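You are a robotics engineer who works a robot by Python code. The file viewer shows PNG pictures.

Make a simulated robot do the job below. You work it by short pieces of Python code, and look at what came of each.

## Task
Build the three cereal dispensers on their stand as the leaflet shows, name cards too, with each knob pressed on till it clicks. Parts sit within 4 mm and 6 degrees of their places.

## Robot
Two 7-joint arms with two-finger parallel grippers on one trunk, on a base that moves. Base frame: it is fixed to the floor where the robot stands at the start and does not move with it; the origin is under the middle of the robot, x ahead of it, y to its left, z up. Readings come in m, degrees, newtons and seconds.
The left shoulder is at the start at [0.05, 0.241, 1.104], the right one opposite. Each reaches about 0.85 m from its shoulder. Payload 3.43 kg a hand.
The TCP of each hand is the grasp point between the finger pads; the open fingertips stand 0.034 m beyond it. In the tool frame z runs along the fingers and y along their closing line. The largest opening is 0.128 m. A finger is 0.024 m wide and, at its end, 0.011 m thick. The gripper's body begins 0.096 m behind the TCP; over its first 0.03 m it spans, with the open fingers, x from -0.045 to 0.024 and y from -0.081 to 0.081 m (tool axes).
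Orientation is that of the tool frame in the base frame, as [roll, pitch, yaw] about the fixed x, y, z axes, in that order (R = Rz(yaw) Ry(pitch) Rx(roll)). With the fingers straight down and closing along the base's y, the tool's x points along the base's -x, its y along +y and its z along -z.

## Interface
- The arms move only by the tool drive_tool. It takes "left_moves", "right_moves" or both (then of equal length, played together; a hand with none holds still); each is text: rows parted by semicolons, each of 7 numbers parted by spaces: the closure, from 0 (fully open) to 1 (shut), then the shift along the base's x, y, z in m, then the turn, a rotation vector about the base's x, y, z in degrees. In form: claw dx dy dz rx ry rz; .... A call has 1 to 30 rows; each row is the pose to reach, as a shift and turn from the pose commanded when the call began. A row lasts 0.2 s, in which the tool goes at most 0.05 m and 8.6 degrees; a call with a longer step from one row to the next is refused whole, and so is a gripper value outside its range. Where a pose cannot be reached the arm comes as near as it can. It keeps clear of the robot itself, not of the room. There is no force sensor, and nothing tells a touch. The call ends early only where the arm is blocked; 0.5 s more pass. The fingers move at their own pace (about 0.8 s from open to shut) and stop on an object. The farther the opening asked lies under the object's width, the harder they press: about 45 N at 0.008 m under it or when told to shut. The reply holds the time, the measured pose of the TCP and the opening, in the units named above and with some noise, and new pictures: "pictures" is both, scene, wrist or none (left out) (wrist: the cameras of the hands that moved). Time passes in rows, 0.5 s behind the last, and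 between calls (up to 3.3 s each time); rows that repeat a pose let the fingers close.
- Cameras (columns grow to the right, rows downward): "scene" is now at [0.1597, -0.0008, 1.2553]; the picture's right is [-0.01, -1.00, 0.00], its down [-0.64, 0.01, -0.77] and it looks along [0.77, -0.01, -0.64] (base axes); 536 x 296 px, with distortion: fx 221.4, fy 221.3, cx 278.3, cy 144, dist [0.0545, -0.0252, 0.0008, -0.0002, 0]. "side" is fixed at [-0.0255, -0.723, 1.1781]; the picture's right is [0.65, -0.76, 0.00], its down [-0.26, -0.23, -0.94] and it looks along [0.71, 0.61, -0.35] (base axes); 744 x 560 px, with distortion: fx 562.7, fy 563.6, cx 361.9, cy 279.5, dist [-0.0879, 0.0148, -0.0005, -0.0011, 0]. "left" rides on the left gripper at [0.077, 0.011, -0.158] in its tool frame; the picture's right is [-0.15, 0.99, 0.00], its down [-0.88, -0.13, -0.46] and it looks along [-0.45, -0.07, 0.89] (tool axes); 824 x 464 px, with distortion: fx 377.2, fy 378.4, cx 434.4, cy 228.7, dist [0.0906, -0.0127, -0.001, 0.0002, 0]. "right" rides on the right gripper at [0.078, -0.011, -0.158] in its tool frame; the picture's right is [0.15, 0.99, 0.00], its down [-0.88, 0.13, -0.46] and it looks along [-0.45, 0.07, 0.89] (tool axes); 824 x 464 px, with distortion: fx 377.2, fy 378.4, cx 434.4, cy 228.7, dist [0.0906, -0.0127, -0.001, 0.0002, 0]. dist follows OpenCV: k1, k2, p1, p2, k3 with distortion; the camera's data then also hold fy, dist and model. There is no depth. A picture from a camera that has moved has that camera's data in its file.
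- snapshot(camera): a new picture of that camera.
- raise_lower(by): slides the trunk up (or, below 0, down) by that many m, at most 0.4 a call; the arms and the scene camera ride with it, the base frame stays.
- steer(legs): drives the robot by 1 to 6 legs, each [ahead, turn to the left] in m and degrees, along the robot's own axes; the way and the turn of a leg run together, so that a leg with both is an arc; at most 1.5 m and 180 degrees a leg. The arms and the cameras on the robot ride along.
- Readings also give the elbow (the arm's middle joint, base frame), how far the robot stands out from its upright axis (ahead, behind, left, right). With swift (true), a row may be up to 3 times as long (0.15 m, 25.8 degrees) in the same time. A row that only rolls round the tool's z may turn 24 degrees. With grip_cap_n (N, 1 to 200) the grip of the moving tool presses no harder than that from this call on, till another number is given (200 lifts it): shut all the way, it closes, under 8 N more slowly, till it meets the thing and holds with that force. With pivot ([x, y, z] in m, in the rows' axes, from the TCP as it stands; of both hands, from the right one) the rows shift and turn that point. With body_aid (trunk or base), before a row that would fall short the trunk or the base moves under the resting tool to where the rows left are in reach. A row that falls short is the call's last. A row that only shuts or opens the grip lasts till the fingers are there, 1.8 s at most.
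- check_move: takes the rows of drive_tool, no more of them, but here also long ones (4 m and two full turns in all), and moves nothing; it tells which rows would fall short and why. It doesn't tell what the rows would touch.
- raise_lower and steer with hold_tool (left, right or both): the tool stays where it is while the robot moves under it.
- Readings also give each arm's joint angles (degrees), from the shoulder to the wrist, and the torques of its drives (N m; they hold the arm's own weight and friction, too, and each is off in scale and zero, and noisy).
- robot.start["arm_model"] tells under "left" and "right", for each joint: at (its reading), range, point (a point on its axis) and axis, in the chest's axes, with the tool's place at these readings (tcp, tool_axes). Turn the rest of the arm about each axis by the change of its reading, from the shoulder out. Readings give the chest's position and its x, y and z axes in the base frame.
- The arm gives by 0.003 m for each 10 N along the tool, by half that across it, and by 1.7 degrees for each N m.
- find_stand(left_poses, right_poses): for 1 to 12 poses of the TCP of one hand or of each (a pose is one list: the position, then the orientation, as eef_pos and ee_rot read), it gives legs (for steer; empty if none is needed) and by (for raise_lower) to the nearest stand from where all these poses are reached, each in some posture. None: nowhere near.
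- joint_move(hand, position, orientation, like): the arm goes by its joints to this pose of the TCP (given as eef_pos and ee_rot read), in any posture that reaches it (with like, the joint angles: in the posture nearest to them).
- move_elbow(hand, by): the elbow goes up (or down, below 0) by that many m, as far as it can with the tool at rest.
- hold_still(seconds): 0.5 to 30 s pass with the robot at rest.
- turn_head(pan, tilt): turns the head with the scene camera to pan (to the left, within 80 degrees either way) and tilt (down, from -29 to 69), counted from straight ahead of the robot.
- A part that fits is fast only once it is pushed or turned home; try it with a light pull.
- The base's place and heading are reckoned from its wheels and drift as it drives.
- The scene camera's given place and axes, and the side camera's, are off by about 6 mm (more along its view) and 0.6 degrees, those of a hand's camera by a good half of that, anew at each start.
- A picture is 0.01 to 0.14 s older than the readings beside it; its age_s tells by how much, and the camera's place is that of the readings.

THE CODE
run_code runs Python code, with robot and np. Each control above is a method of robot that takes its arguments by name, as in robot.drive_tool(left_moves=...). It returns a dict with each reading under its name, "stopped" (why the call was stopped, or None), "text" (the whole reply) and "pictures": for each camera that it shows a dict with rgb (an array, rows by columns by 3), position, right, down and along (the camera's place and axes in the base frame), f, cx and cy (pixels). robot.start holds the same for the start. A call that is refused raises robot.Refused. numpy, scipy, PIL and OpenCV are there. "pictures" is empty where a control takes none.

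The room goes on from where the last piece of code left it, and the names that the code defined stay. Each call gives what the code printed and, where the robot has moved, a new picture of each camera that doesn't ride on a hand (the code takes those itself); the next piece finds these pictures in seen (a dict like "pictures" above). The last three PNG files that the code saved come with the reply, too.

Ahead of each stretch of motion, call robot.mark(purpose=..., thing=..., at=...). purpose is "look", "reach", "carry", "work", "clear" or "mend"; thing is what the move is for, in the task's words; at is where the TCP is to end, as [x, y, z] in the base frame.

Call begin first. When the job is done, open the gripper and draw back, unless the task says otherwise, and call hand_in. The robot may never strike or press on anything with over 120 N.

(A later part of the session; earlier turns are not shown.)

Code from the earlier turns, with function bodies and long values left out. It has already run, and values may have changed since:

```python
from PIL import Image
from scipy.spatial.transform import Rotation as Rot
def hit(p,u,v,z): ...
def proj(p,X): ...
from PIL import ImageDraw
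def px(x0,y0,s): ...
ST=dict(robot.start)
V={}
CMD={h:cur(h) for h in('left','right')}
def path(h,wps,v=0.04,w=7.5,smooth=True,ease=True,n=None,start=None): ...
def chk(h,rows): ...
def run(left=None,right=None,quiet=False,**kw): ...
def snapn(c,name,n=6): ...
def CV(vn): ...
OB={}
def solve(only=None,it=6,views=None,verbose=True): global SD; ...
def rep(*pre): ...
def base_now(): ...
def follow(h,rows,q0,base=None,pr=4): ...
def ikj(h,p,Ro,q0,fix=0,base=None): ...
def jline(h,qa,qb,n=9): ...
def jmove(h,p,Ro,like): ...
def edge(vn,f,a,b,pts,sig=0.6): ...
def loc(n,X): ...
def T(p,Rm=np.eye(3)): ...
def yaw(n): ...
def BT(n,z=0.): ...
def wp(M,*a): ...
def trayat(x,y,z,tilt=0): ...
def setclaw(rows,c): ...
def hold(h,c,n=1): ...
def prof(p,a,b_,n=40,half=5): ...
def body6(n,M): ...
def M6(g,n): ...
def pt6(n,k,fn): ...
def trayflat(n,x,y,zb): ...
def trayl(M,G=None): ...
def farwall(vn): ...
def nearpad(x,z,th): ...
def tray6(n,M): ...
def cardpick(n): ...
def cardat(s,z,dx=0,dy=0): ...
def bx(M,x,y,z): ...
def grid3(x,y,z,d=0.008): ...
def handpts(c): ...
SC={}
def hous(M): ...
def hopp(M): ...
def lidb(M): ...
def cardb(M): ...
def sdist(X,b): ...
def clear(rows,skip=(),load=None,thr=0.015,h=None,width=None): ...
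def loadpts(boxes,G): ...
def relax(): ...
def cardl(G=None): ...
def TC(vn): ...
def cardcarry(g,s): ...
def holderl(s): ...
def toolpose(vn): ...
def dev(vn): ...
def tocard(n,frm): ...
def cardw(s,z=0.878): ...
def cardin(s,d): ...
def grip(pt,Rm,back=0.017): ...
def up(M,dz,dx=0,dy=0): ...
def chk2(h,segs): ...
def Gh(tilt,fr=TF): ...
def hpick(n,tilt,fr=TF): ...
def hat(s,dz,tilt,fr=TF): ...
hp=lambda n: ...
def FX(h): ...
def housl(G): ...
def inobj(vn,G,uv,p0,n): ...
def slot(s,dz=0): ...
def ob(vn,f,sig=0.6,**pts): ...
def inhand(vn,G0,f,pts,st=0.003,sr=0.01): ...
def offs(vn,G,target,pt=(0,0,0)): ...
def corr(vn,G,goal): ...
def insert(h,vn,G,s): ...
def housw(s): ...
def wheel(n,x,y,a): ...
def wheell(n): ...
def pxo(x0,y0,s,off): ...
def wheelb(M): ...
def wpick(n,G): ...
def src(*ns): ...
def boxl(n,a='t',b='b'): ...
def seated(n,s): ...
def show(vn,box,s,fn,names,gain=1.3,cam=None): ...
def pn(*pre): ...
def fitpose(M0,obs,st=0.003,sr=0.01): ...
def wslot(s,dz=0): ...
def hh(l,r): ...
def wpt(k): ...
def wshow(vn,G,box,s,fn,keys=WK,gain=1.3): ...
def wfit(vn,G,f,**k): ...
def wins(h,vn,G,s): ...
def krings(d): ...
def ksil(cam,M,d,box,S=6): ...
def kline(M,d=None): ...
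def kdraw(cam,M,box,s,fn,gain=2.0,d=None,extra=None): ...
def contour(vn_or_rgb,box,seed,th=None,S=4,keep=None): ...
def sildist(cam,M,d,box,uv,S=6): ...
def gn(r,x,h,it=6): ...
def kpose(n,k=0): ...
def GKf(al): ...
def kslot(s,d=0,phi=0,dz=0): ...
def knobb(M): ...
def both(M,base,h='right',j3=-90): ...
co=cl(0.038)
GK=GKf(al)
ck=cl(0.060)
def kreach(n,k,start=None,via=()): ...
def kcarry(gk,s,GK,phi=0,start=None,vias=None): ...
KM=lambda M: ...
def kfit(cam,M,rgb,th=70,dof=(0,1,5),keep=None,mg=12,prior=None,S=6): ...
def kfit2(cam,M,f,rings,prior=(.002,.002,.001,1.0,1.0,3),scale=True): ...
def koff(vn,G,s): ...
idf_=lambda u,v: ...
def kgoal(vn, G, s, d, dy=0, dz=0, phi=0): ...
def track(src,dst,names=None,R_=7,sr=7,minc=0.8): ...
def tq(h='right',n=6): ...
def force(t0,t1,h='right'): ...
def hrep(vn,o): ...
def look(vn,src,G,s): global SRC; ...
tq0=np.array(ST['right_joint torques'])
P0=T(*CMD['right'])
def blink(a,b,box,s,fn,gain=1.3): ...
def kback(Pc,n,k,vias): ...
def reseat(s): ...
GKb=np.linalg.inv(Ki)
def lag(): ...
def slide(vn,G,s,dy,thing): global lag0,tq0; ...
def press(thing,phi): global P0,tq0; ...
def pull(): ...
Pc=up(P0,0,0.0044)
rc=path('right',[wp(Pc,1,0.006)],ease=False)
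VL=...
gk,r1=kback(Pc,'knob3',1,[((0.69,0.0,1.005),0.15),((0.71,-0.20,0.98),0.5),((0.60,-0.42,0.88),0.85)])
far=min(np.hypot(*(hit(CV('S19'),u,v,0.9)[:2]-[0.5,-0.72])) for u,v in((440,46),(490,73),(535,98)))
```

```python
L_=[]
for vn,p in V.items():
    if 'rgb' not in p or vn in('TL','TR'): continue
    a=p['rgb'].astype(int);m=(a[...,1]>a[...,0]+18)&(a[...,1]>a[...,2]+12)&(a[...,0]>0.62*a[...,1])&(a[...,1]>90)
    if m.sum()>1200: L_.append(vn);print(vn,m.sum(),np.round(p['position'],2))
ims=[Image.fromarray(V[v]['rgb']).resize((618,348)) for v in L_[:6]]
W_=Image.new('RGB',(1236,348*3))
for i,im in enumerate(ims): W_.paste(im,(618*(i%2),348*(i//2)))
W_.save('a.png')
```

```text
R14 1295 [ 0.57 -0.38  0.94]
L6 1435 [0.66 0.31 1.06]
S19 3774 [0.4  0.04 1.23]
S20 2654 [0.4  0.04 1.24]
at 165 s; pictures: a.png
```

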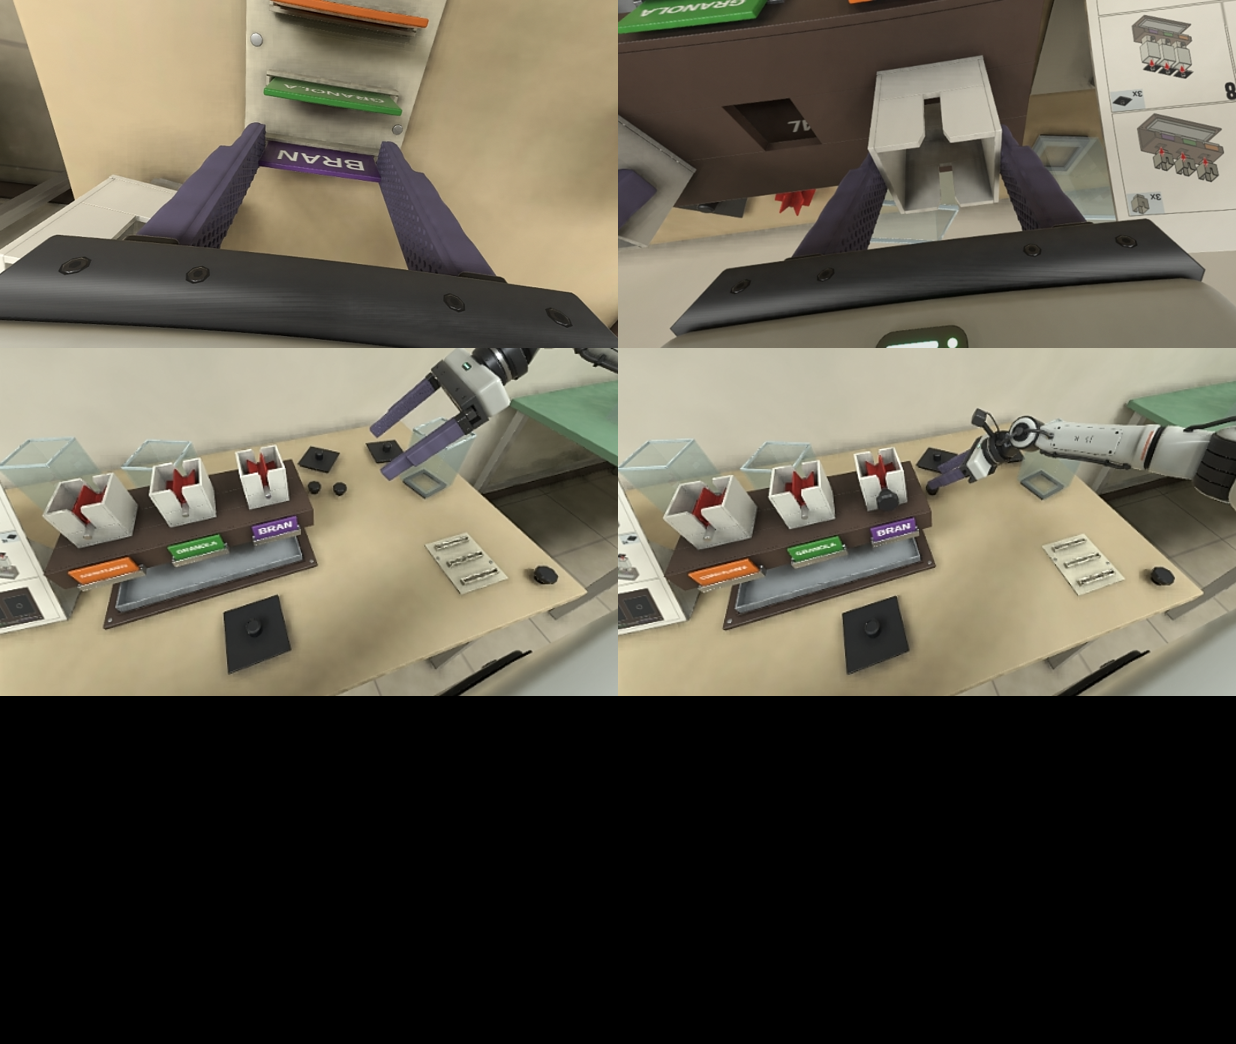

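```python
print(SC['wall'],SC['table'])
cand=[hit(CV('S19'),440,46,z) for z in(0.72,0.81,0.9)]+[hit(CV('S19'),535,98,z) for z in(0.72,0.9)]
W_=Image.new('RGB',(1236,348*3));i=0
for vn in V:
    if vn in('TL','TR','S19','S20') : continue
    try: cv=CV(vn)
    except Exception: continue
    X=np.array(cand);ok_=((X-cv['position'])@cv['along']>0.25*np.linalg.norm(X-cv['position'],axis=1)*2.2)
    uv=proj(cv,X);h_,w_=cv['rgb'].shape[:2];ins=ok_&(uv[:,0]>0)&(uv[:,0]<w_)&(uv[:,1]>0)&(uv[:,1]<h_*(0.7 if cv['cam']!='scene' else 1))
    if (ins[2] or ins[4]) and i<6 and vn not in('S4','S5','S6','S7','S8','S9','S10'):
        im=Image.fromarray(cv['rgb']);d=ImageDraw.Draw(im)
        for k,(u,v) in enumerate(uv):
            if ins[k]: d.ellipse([u-3,v-3,u+3,v+3],outline=(255,0,255));d.text((u+4,v),str(k),fill=(255,0,0))
        d.text((5,5),vn,fill=(255,0,0));W_.paste(im.resize((618,348)),(618*(i%2),348*(i//2)));i+=1
W_.save('a.png')
```

```text
[(array([[1.   , 0.   , 0.   , 1.325],
       [0.   , 1.   , 0.   , 0.   ],
       [0.   , 0.   , 1.   , 1.   ],
       [0.   , 0.   , 0.   , 1.   ]]), array([0.075, 2.   , 1.   ]))] [(array([[1.    , 0.    , 0.    , 0.84  ],
       [0.    , 1.    , 0.    , 0.1585],
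       [0.    , 0.    , 1.    , 0.7045],
       [0.    , 0.    , 0.    , 1.    ]]), array([0.37  , 0.7255, 0.0145]))]
at 165 s; pictures: a.png
```

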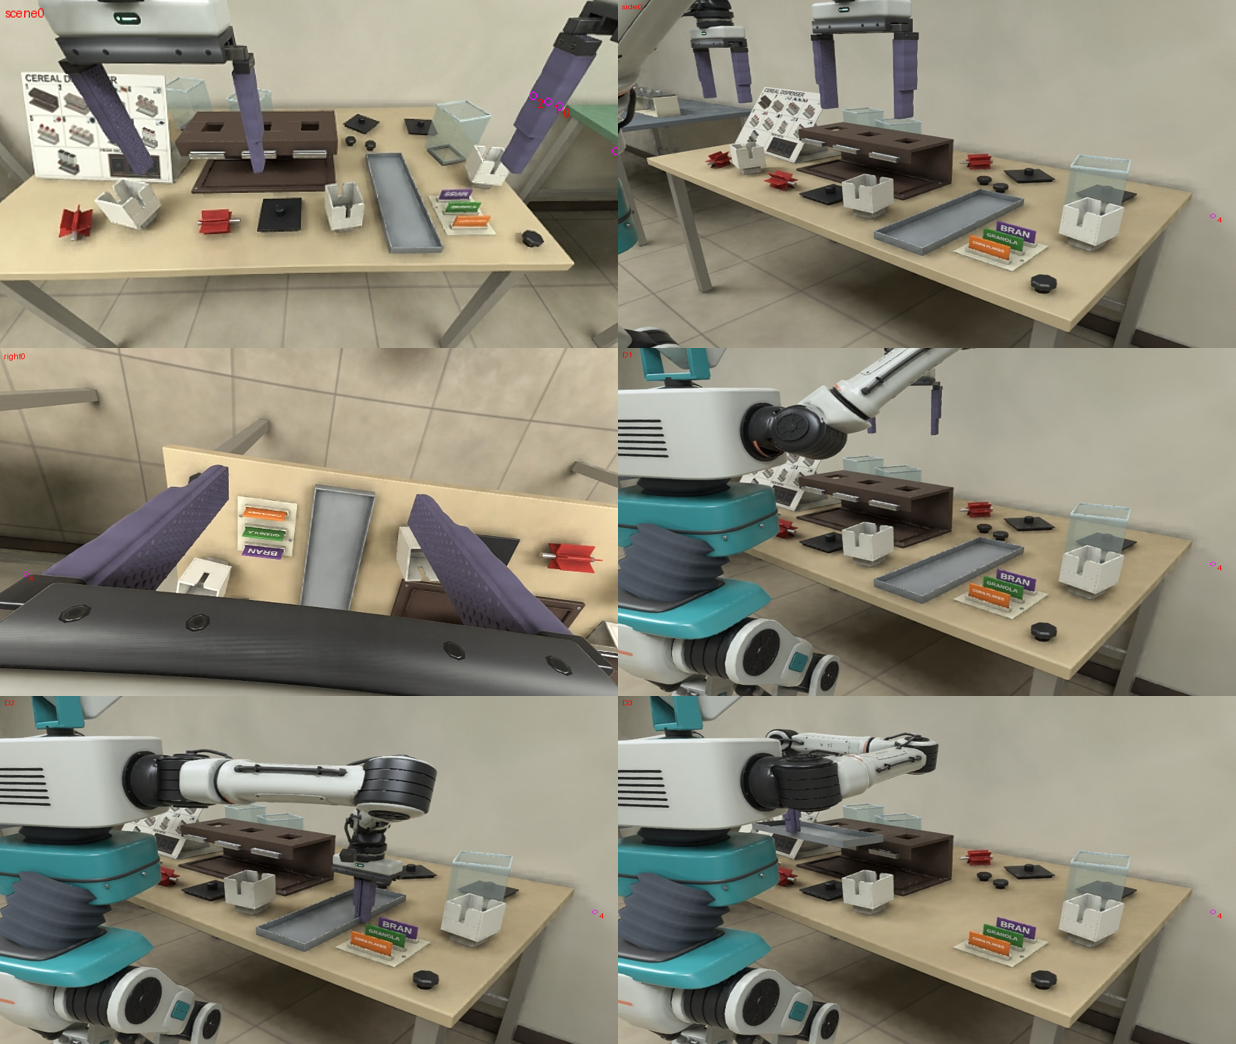

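```python
robot.mark(purpose='clear',thing='second knob',at=Pc[:3,3].tolist())
run(right=rc+[(ck,*rc[-1][1:])])
robot.mark(purpose='reach',thing='third knob',at=gk[:3,3].tolist())
run(right=r1)
snapn('right','R50');ob('R50',px(0,0,1))
show('R50',(0,0,824,464),1.7,'a.png',pn('rack','rscrew','hop3'),gain=1.3)
M3,bb=kfit(CV('R50'),kpose('knob3',1),V['R50']['rgb'],th=58);kdraw(CV('R50'),KM(M3),bb,9,'c.png')
```

```text
right at [0.7196 0.1591 0.9345] err mm [ 1.8  0.4 -1.1] deg [-0.1 -0.1  0. ] w 0.0602 q [102.4, 10.5, -99.3, 112.8, -124.5, 82.3, -59.7] t 165.6
right at [ 0.5168 -0.5271  0.8023] err mm [ 0.7 -0.   0.6] deg [-0.  -0.1  0. ] w 0.0602 q [95.4, 106.4, -126.2, 54.6, -31.7, 95.3, -130.5] t 171.1
a.png rack_FR=(743,238) rack_FL=(700,36) rack_BL=(943,24) rscrew=(833,215)
knob fit {0: -3.21, 1: -1.83, 5: 0.92} rms px 2.12 128
at 171 s; pictures: scene, side, R50.png, a.png, c.png
```

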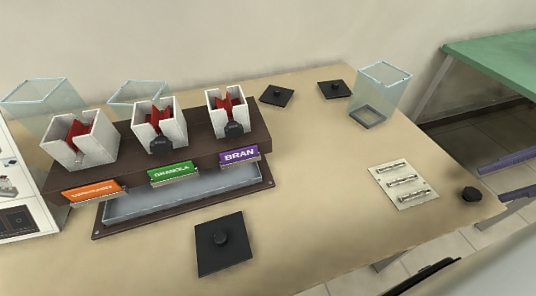

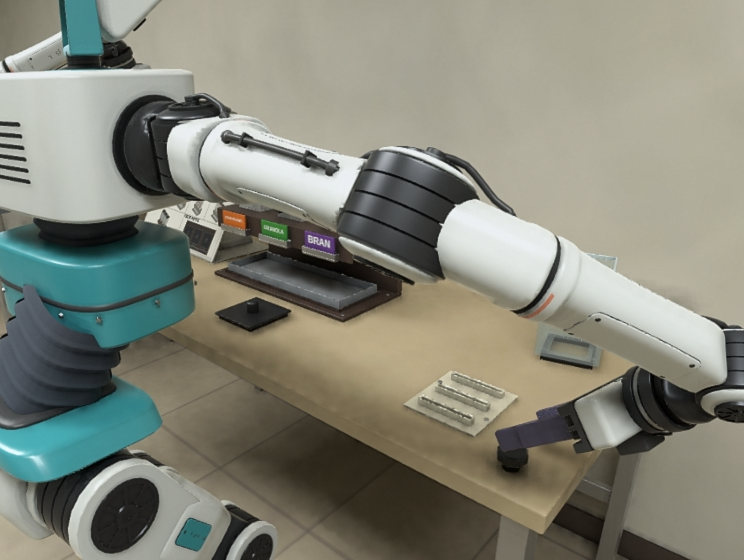

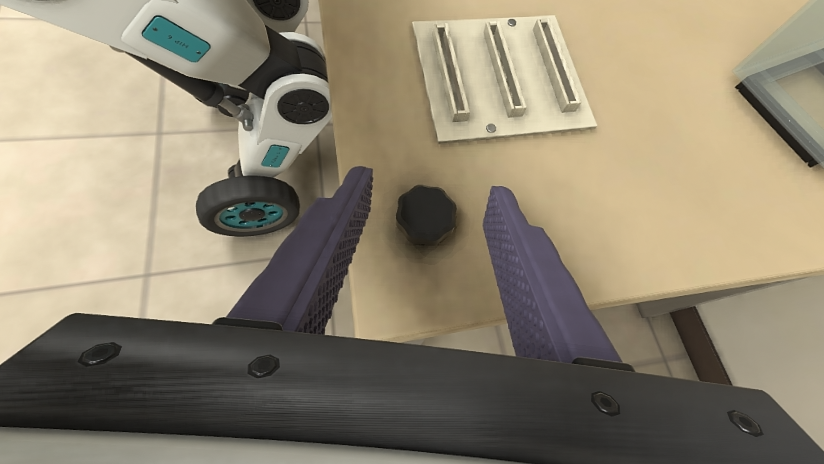

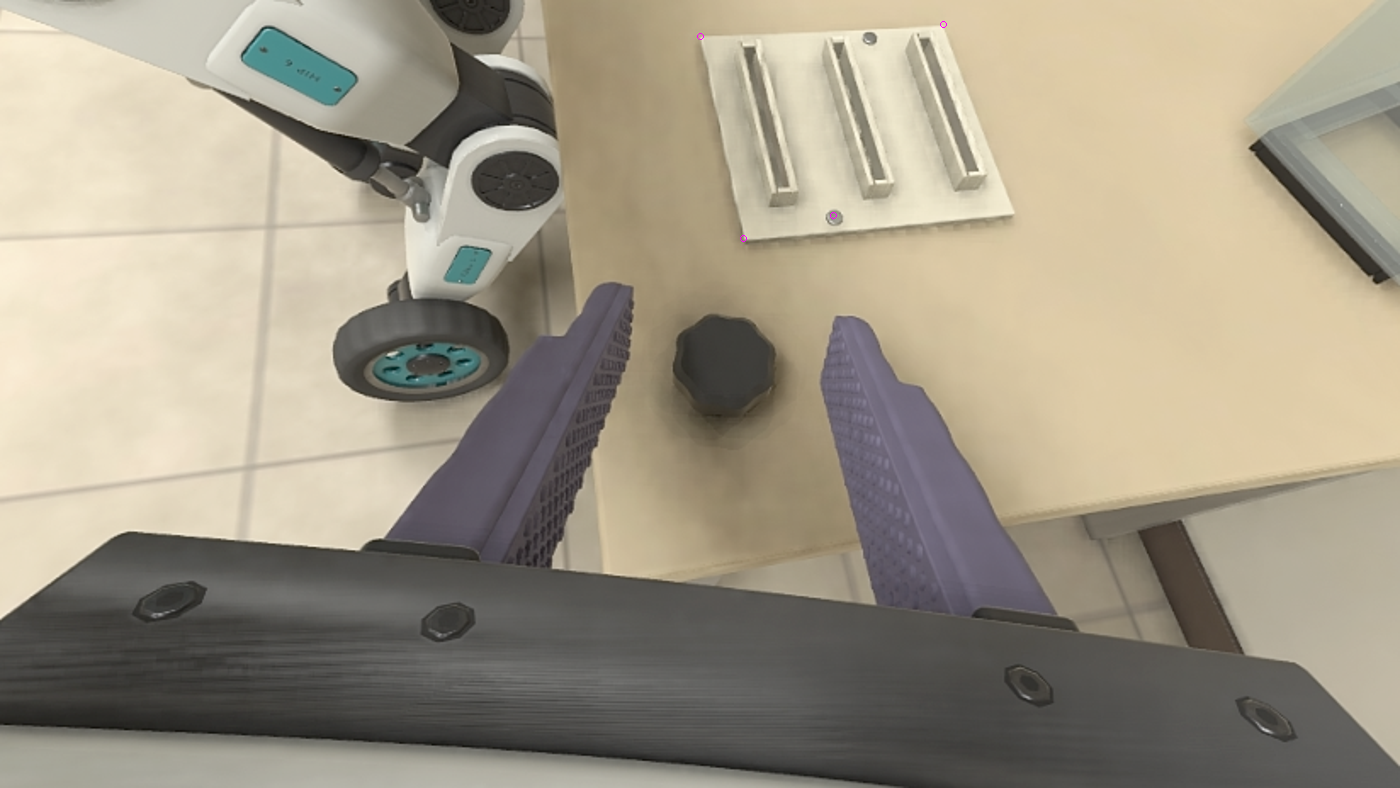

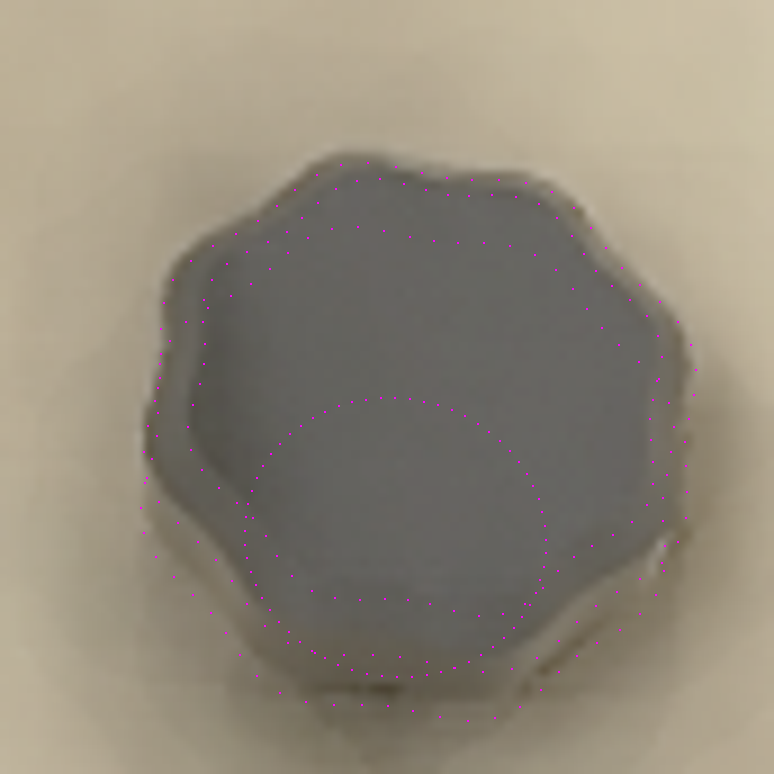

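```python
ob('R50',px(0,0,1.7),0.6,rack_FR=(745,239),rack_FL=(701,37),rack_BL=(945,25),rscrew=(834,216));solve(only=['R50'],views=['R50']);dev('R50')
M3,bb=kfit(CV('R50'),kpose('knob3',1),V['R50']['rgb'],th=60,keep=lambda uv:uv[:,1]<221)
gk=corr('R50',GK,M3);r2=path('right',[wp(gk,ck,0.014)]);print(chk('right',r2))
robot.mark(purpose='reach',thing='third knob',at=gk[:3,3].tolist())
run(right=r2)
run(right=hold('right',1.,2))
snapn('right','R51');ob('R51',px(0,0,1))
o=track('R50','R51');ob('R51',idf_,0.5,**o);solve(only=['R51'],views=['R51']);print(list(o))
K0=np.linalg.inv(toolpose('R51'))@M3;print('knob in hand vs nominal',((GK@K0)[:3,3]*1e3).round(1),np.degrees(Rot.from_matrix((GK@K0)[:3,:3]).as_rotvec()).round(2))
kdraw(TC('R51'),KM(np.linalg.inv(GK)),(360,130,500,270),7,'a.png')
```

```text
R50 rms 0.53 []
true - commanded mm [-0.2 -1.6 -0.3] deg [-0.04  0.03  0.05]
knob fit {0: -2.86, 1: -1.04, 5: 1.28} rms px 0.64 71
every row is in reach
right at [ 0.5223 -0.5094  0.7551] err mm [ 0.2  0.8 -0.8] deg [-0.1  0.1 -0.2] w 0.0602 q [99.6, 101.5, -143.3, 54.0, -22.7, 88.6, -137.5] t 172.4
right at [ 0.5228 -0.511   0.755 ] err mm [ 0.7 -0.8 -0.9] deg [-0.1  0.2 -0.1] w 0.0384 q [99.6, 101.4, -143.5, 53.8, -22.5, 88.8, -137.6] t 173.6
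R51 rms 0.89 []
['rack_FR', 'rscrew']
knob in hand vs nominal [ 1.  -1.4  0.8] [-0.23  0.01  0.12]
at 174 s; pictures: scene, side, R51.png, a.png
```

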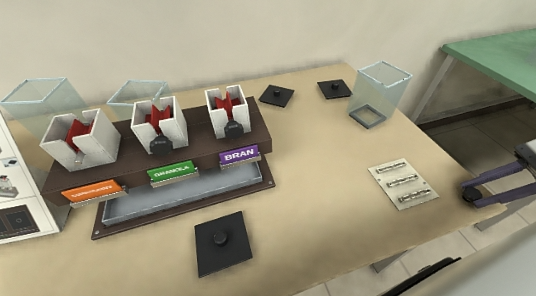

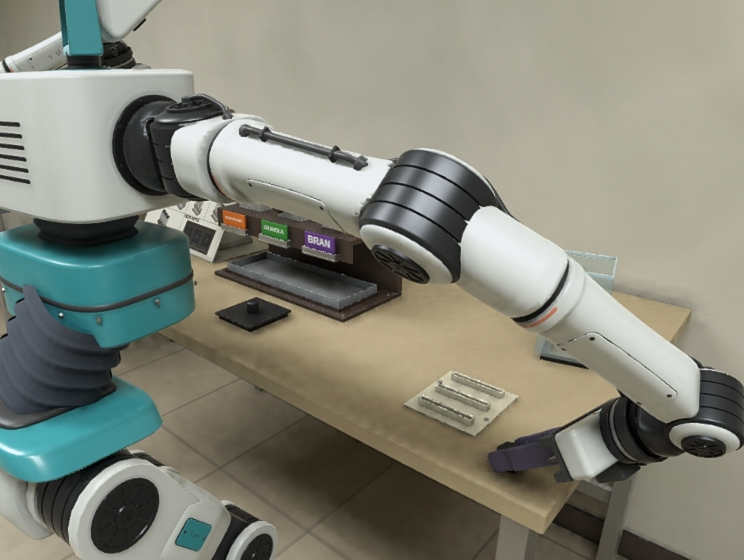

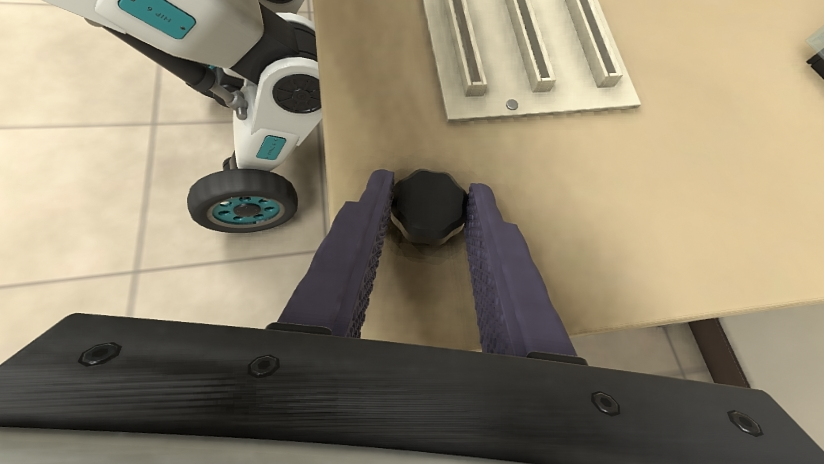

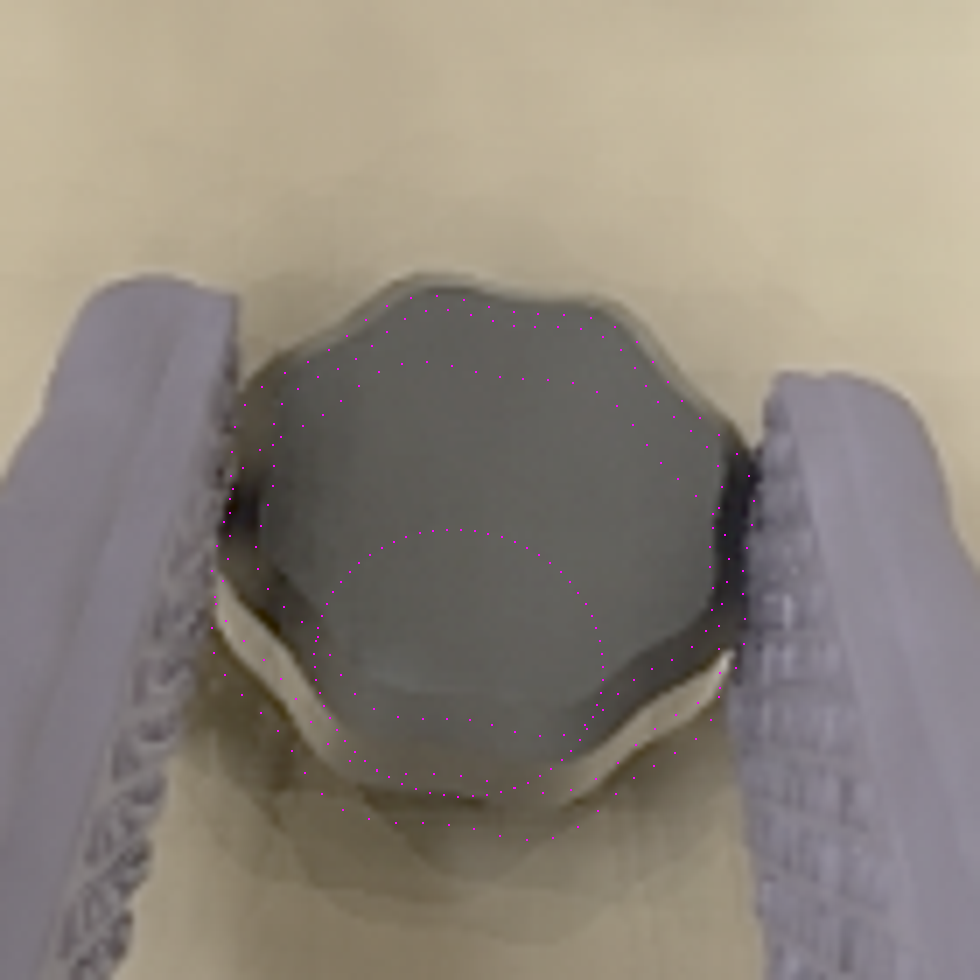

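```python
zK=0.0006
Gc=np.linalg.inv(np.linalg.inv(GK)@T([0.0016,0,zK]))
r3=kcarry(T(*CMD['right']),'L',Gc,20,vias=VL);t=chk('right',r3);print(len(r3),t)
if 'every' in t:
    robot.mark(purpose='carry',thing='third knob',at=(kslot('L',0,20)@Gc)[:3,3].tolist())
    run(right=r3)
    snapn('right','R52');ob('R52',px(0,0,1));snapn('left','L18');ob('L18',px(0,0,1))
    show('R52',(20,130,330,400),4.3,'a.png',pn('HM_'),gain=1.1)
    show('L18',(0,60,330,290),4,'b.png',pn('HL_','tipL','st_top'),gain=1.1)
    show('R52',(340,120,560,345),5.5,'c.png',pn('HL_','st_top'),gain=1.3)
```

```text
28 every row is in reach
right at [0.6984 0.2886 0.9344] err mm [ 0.4 -0.7 -0.7] deg [ 0.1 -0.1  0. ] w 0.0384 q [101.5, -11.2, -98.4, 90.7, -123.6, 78.9, -56.7] t 179.7
a.png HM_FLt=(1041,912) HM_FLb=(994,368) HM_FRt=(283,1103) HM_FRb=(329,476) HM_BLt=(1181,961) HM_BLb=(1134,540) HM_BRt=(651,1101) HM_BRb=(654,633) HM_seamL=(980,600) HM_seamR=(358,724) HM_mFL=(774,979) HM_mBL=(989,1011) HM_mFR=(596,1024) HM_mBR=(865,1044)
b.png st_topFL=(1013,198) st_topBL=(1184,671) HL_FLt=(794,576) HL_FLb=(893,335) HL_FRt=(355,573) HL_FRb=(519,322) HL_BLt=(926,783) HL_BLb=(998,555) HL_BRt=(569,790) HL_BRb=(686,553) tipL=(588,365) HL_seamL=(831,434) HL_seamR=(476,426) HL_mFL=(632,575) HL_mBL=(794,786) HL_mFR=(529,574) HL_mBR=(710,787)
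c.png st_topFL=(1067,98) st_topBL=(745,645) HL_FLt=(863,912) HL_FLb=(678,332) HL_FRt=(186,1072) HL_FRb=(63,438) HL_BLt=(725,1040) HL_BLb=(591,572) HL_BRt=(204,1169) HL_BRb=(108,666) HL_seamL=(721,582) HL_seamR=(154,694) HL_mFL=(614,970) HL_mBL=(532,1087) HL_mFR=(456,1007) HL_mBR=(410,1117)
at 180 s; pictures: scene, side, a.png, b.png, c.png
```

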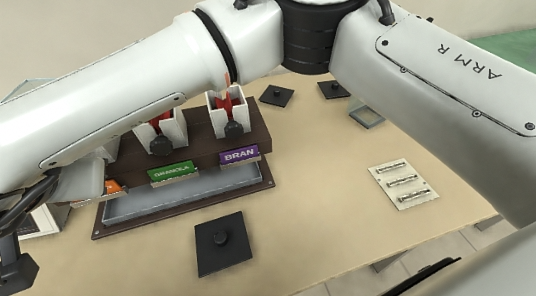

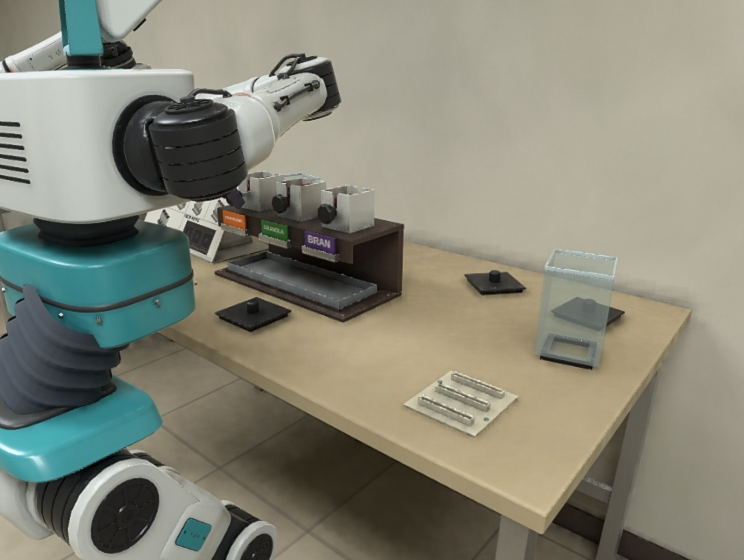

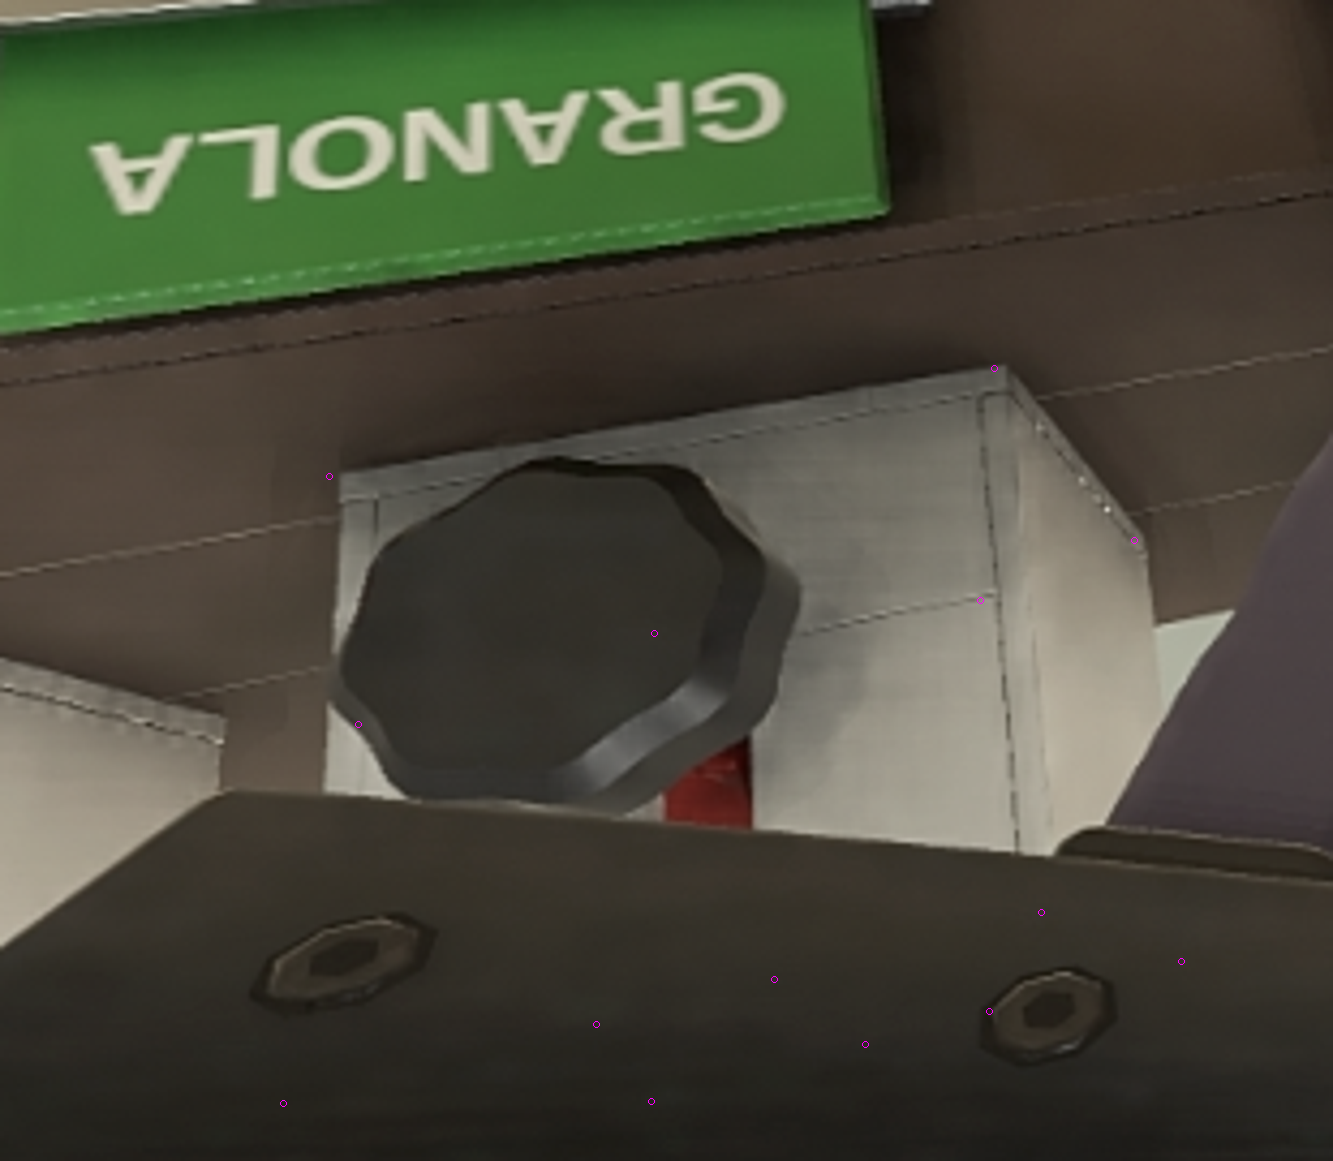

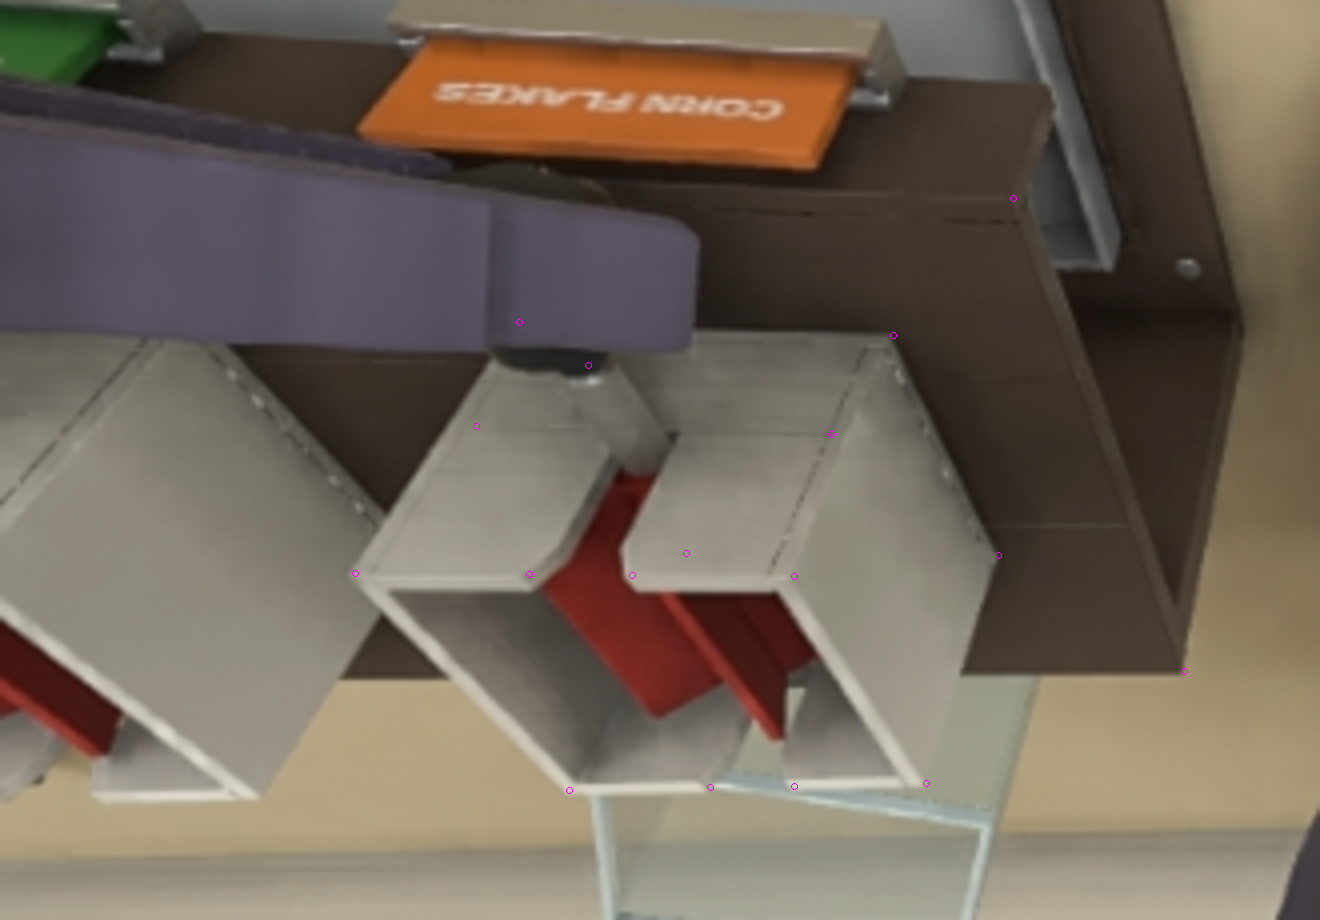

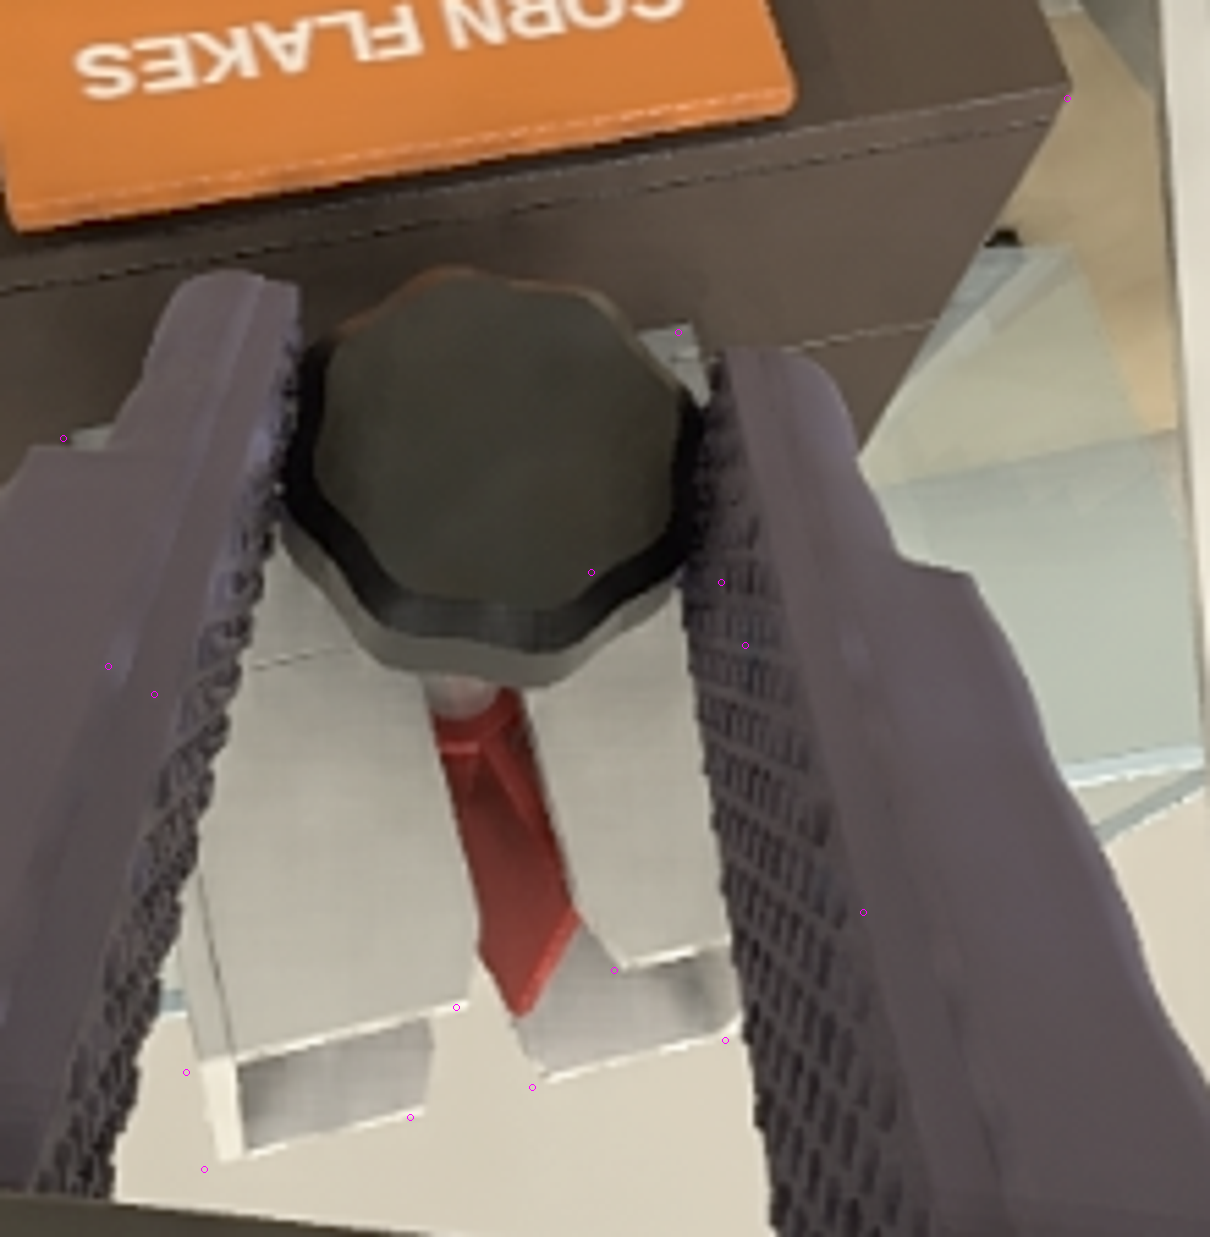

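```python
reseat('M')
ob('R52',px(20,130,4.3),0.5,HM_FLb=(1005,363),HM_FRb=(340,474),HM_BLb=(1144,537),HM_seamL=(995,594),HR_BLb=(222,717))
ob('R52',px(340,120,5.5),0.5,st_topFL=(1071,86),HL_FLb=(692,322),HL_FRb=(73,432,1.5),HL_FRt=(200,1062),HL_BRt=(220,1163),HL_mFL=(619,961),HL_mFR=(467,1000),HL_mBL=(545,1082),HL_mBR=(424,1111))
ob('L18',px(0,60,4),0.5,HL_FLb=(892,334),HL_FLt=(794,577),HL_FRt=(355,574),HL_BLt=(926,784),HL_BRt=(568,792),HL_BLb=(997,553),st_topBL=(1183,672),st_topFL=(1019,197),HM_BLt=(259,798),screwBL=(1187,267))
solve(only=['R52','L18','HM','HL'],views=['R52','L18','R46','R39','L16','L15','L11','R29','L9']);rep('HM','HL','axL');dev('R52')
RG3={0:[(326,395),(314,470),(350,530),(385,585),(430,593),(490,598),(545,610),(610,565),(660,535),(674,470),(680,405)],
     1:[(460,266),(530,281),(595,288),(702,405),(692,545),(630,595),(560,650),(470,638),(392,630),(335,562),(280,495),(298,400)],
     2:[(548,686),(460,677),(378,660),(320,590),(278,540),(615,635),(680,590)]}
Ki=kfit2(TC('R52'),np.linalg.inv(GK)@T([0,0,zK]),px(340,120,5.5),RG3,prior=(.002,.002,.0003,0.2,0.5,3));GKc=np.linalg.inv(Ki)
koff('R52',GKc,'L')
ok=slide('R52',GKc,'L',-0.0006,'third knob');print(ok)
snapn('right','R53');look('R53','R52',GKc,'L');snapn('left','L19',3)
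blink('R52','R53',(370,160,490,335),6,'a.png');blink('L18','L19',(90,90,260,270),4,'b.png')
```

```text
R52 rms 1.03 [('HL_mFL', [1.6, 0.0])]
L18 rms 1.03 [('st_topFL', [-1.6, 0.3])]
R46 rms 1.42 [('HL_mFL', [2.2, -0.3]), ('HL_mBR', [-2.1, -0.0])]
R39 rms 0.50 []
L16 rms 1.09 []
L15 rms 0.74 []
L11 rms 0.39 []
R29 rms 0.85 []
L9 rms 0.57 []
HM .x=800.79(0.34) .y=162.37(0.23) .a=0.02(0.25)
HL .x=801.00(0.05) .y=296.76(0.05) .a=0.20(0.05)
axL .x=-59.40(0.00) .y=-0.96(0.00)
true - commanded mm [ 0.5 -1.6 -1.4] deg [ 0.15 -0.18 -0.2 ]
knob shift mm [ 2.2   0.03 -0.1 ] deg [-0.23 -0.46 -0.36] dR 0.03 res [-0.2  0.1 -1.3 -1.9  0.2  0.1 -0.2  0.  -0.1 -0.8 -0.3  0.4  0.7  0.  -0.2  0.3  0.9  0.2  0.4 -0.   0.5 -0.1  0.7  0.4  0.2  0.6  0.5 -0.4  0.7
 -1.2]
R52 socket mouth in housing axes mm [-66.9  -1.4  -1.9] axis yaw, pitch-up deg [ 0.14 -0.17]
right at [0.7168 0.2896 0.9367] err mm [ 1.5 -0.6 -0.4] deg [0.1 0.2 0.1] w 0.0384 q [101.3, -10.5, -98.5, 88.1, -123.2, 77.0, -59.4] t 181.2
force [0.5 1.  0.1] lag [1.1 0.  0.3]
True
R53 rms 1.08 []
housing px shift
{'HL_FLb': [-0.2, 0.1], 'HL_BRt': [0.1, 0.3], 'HL_mFL': [-0.5, 1.2], 'HL_mFR': [-2.0, 1.4], 'HL_mBL': [0.3, 0.1], 'HL_mBR': [0.3, 0.3]}
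true - commanded mm [ 0.7 -2.3 -1. ] deg [ 0.21  0.16 -0.05]
R53 socket mouth in housing axes mm [-49.4  -1.2   0.4] axis yaw, pitch-up deg [ 0.15 -0.33]
at 181 s; pictures: scene, side, L19.png, a.png, b.png
```

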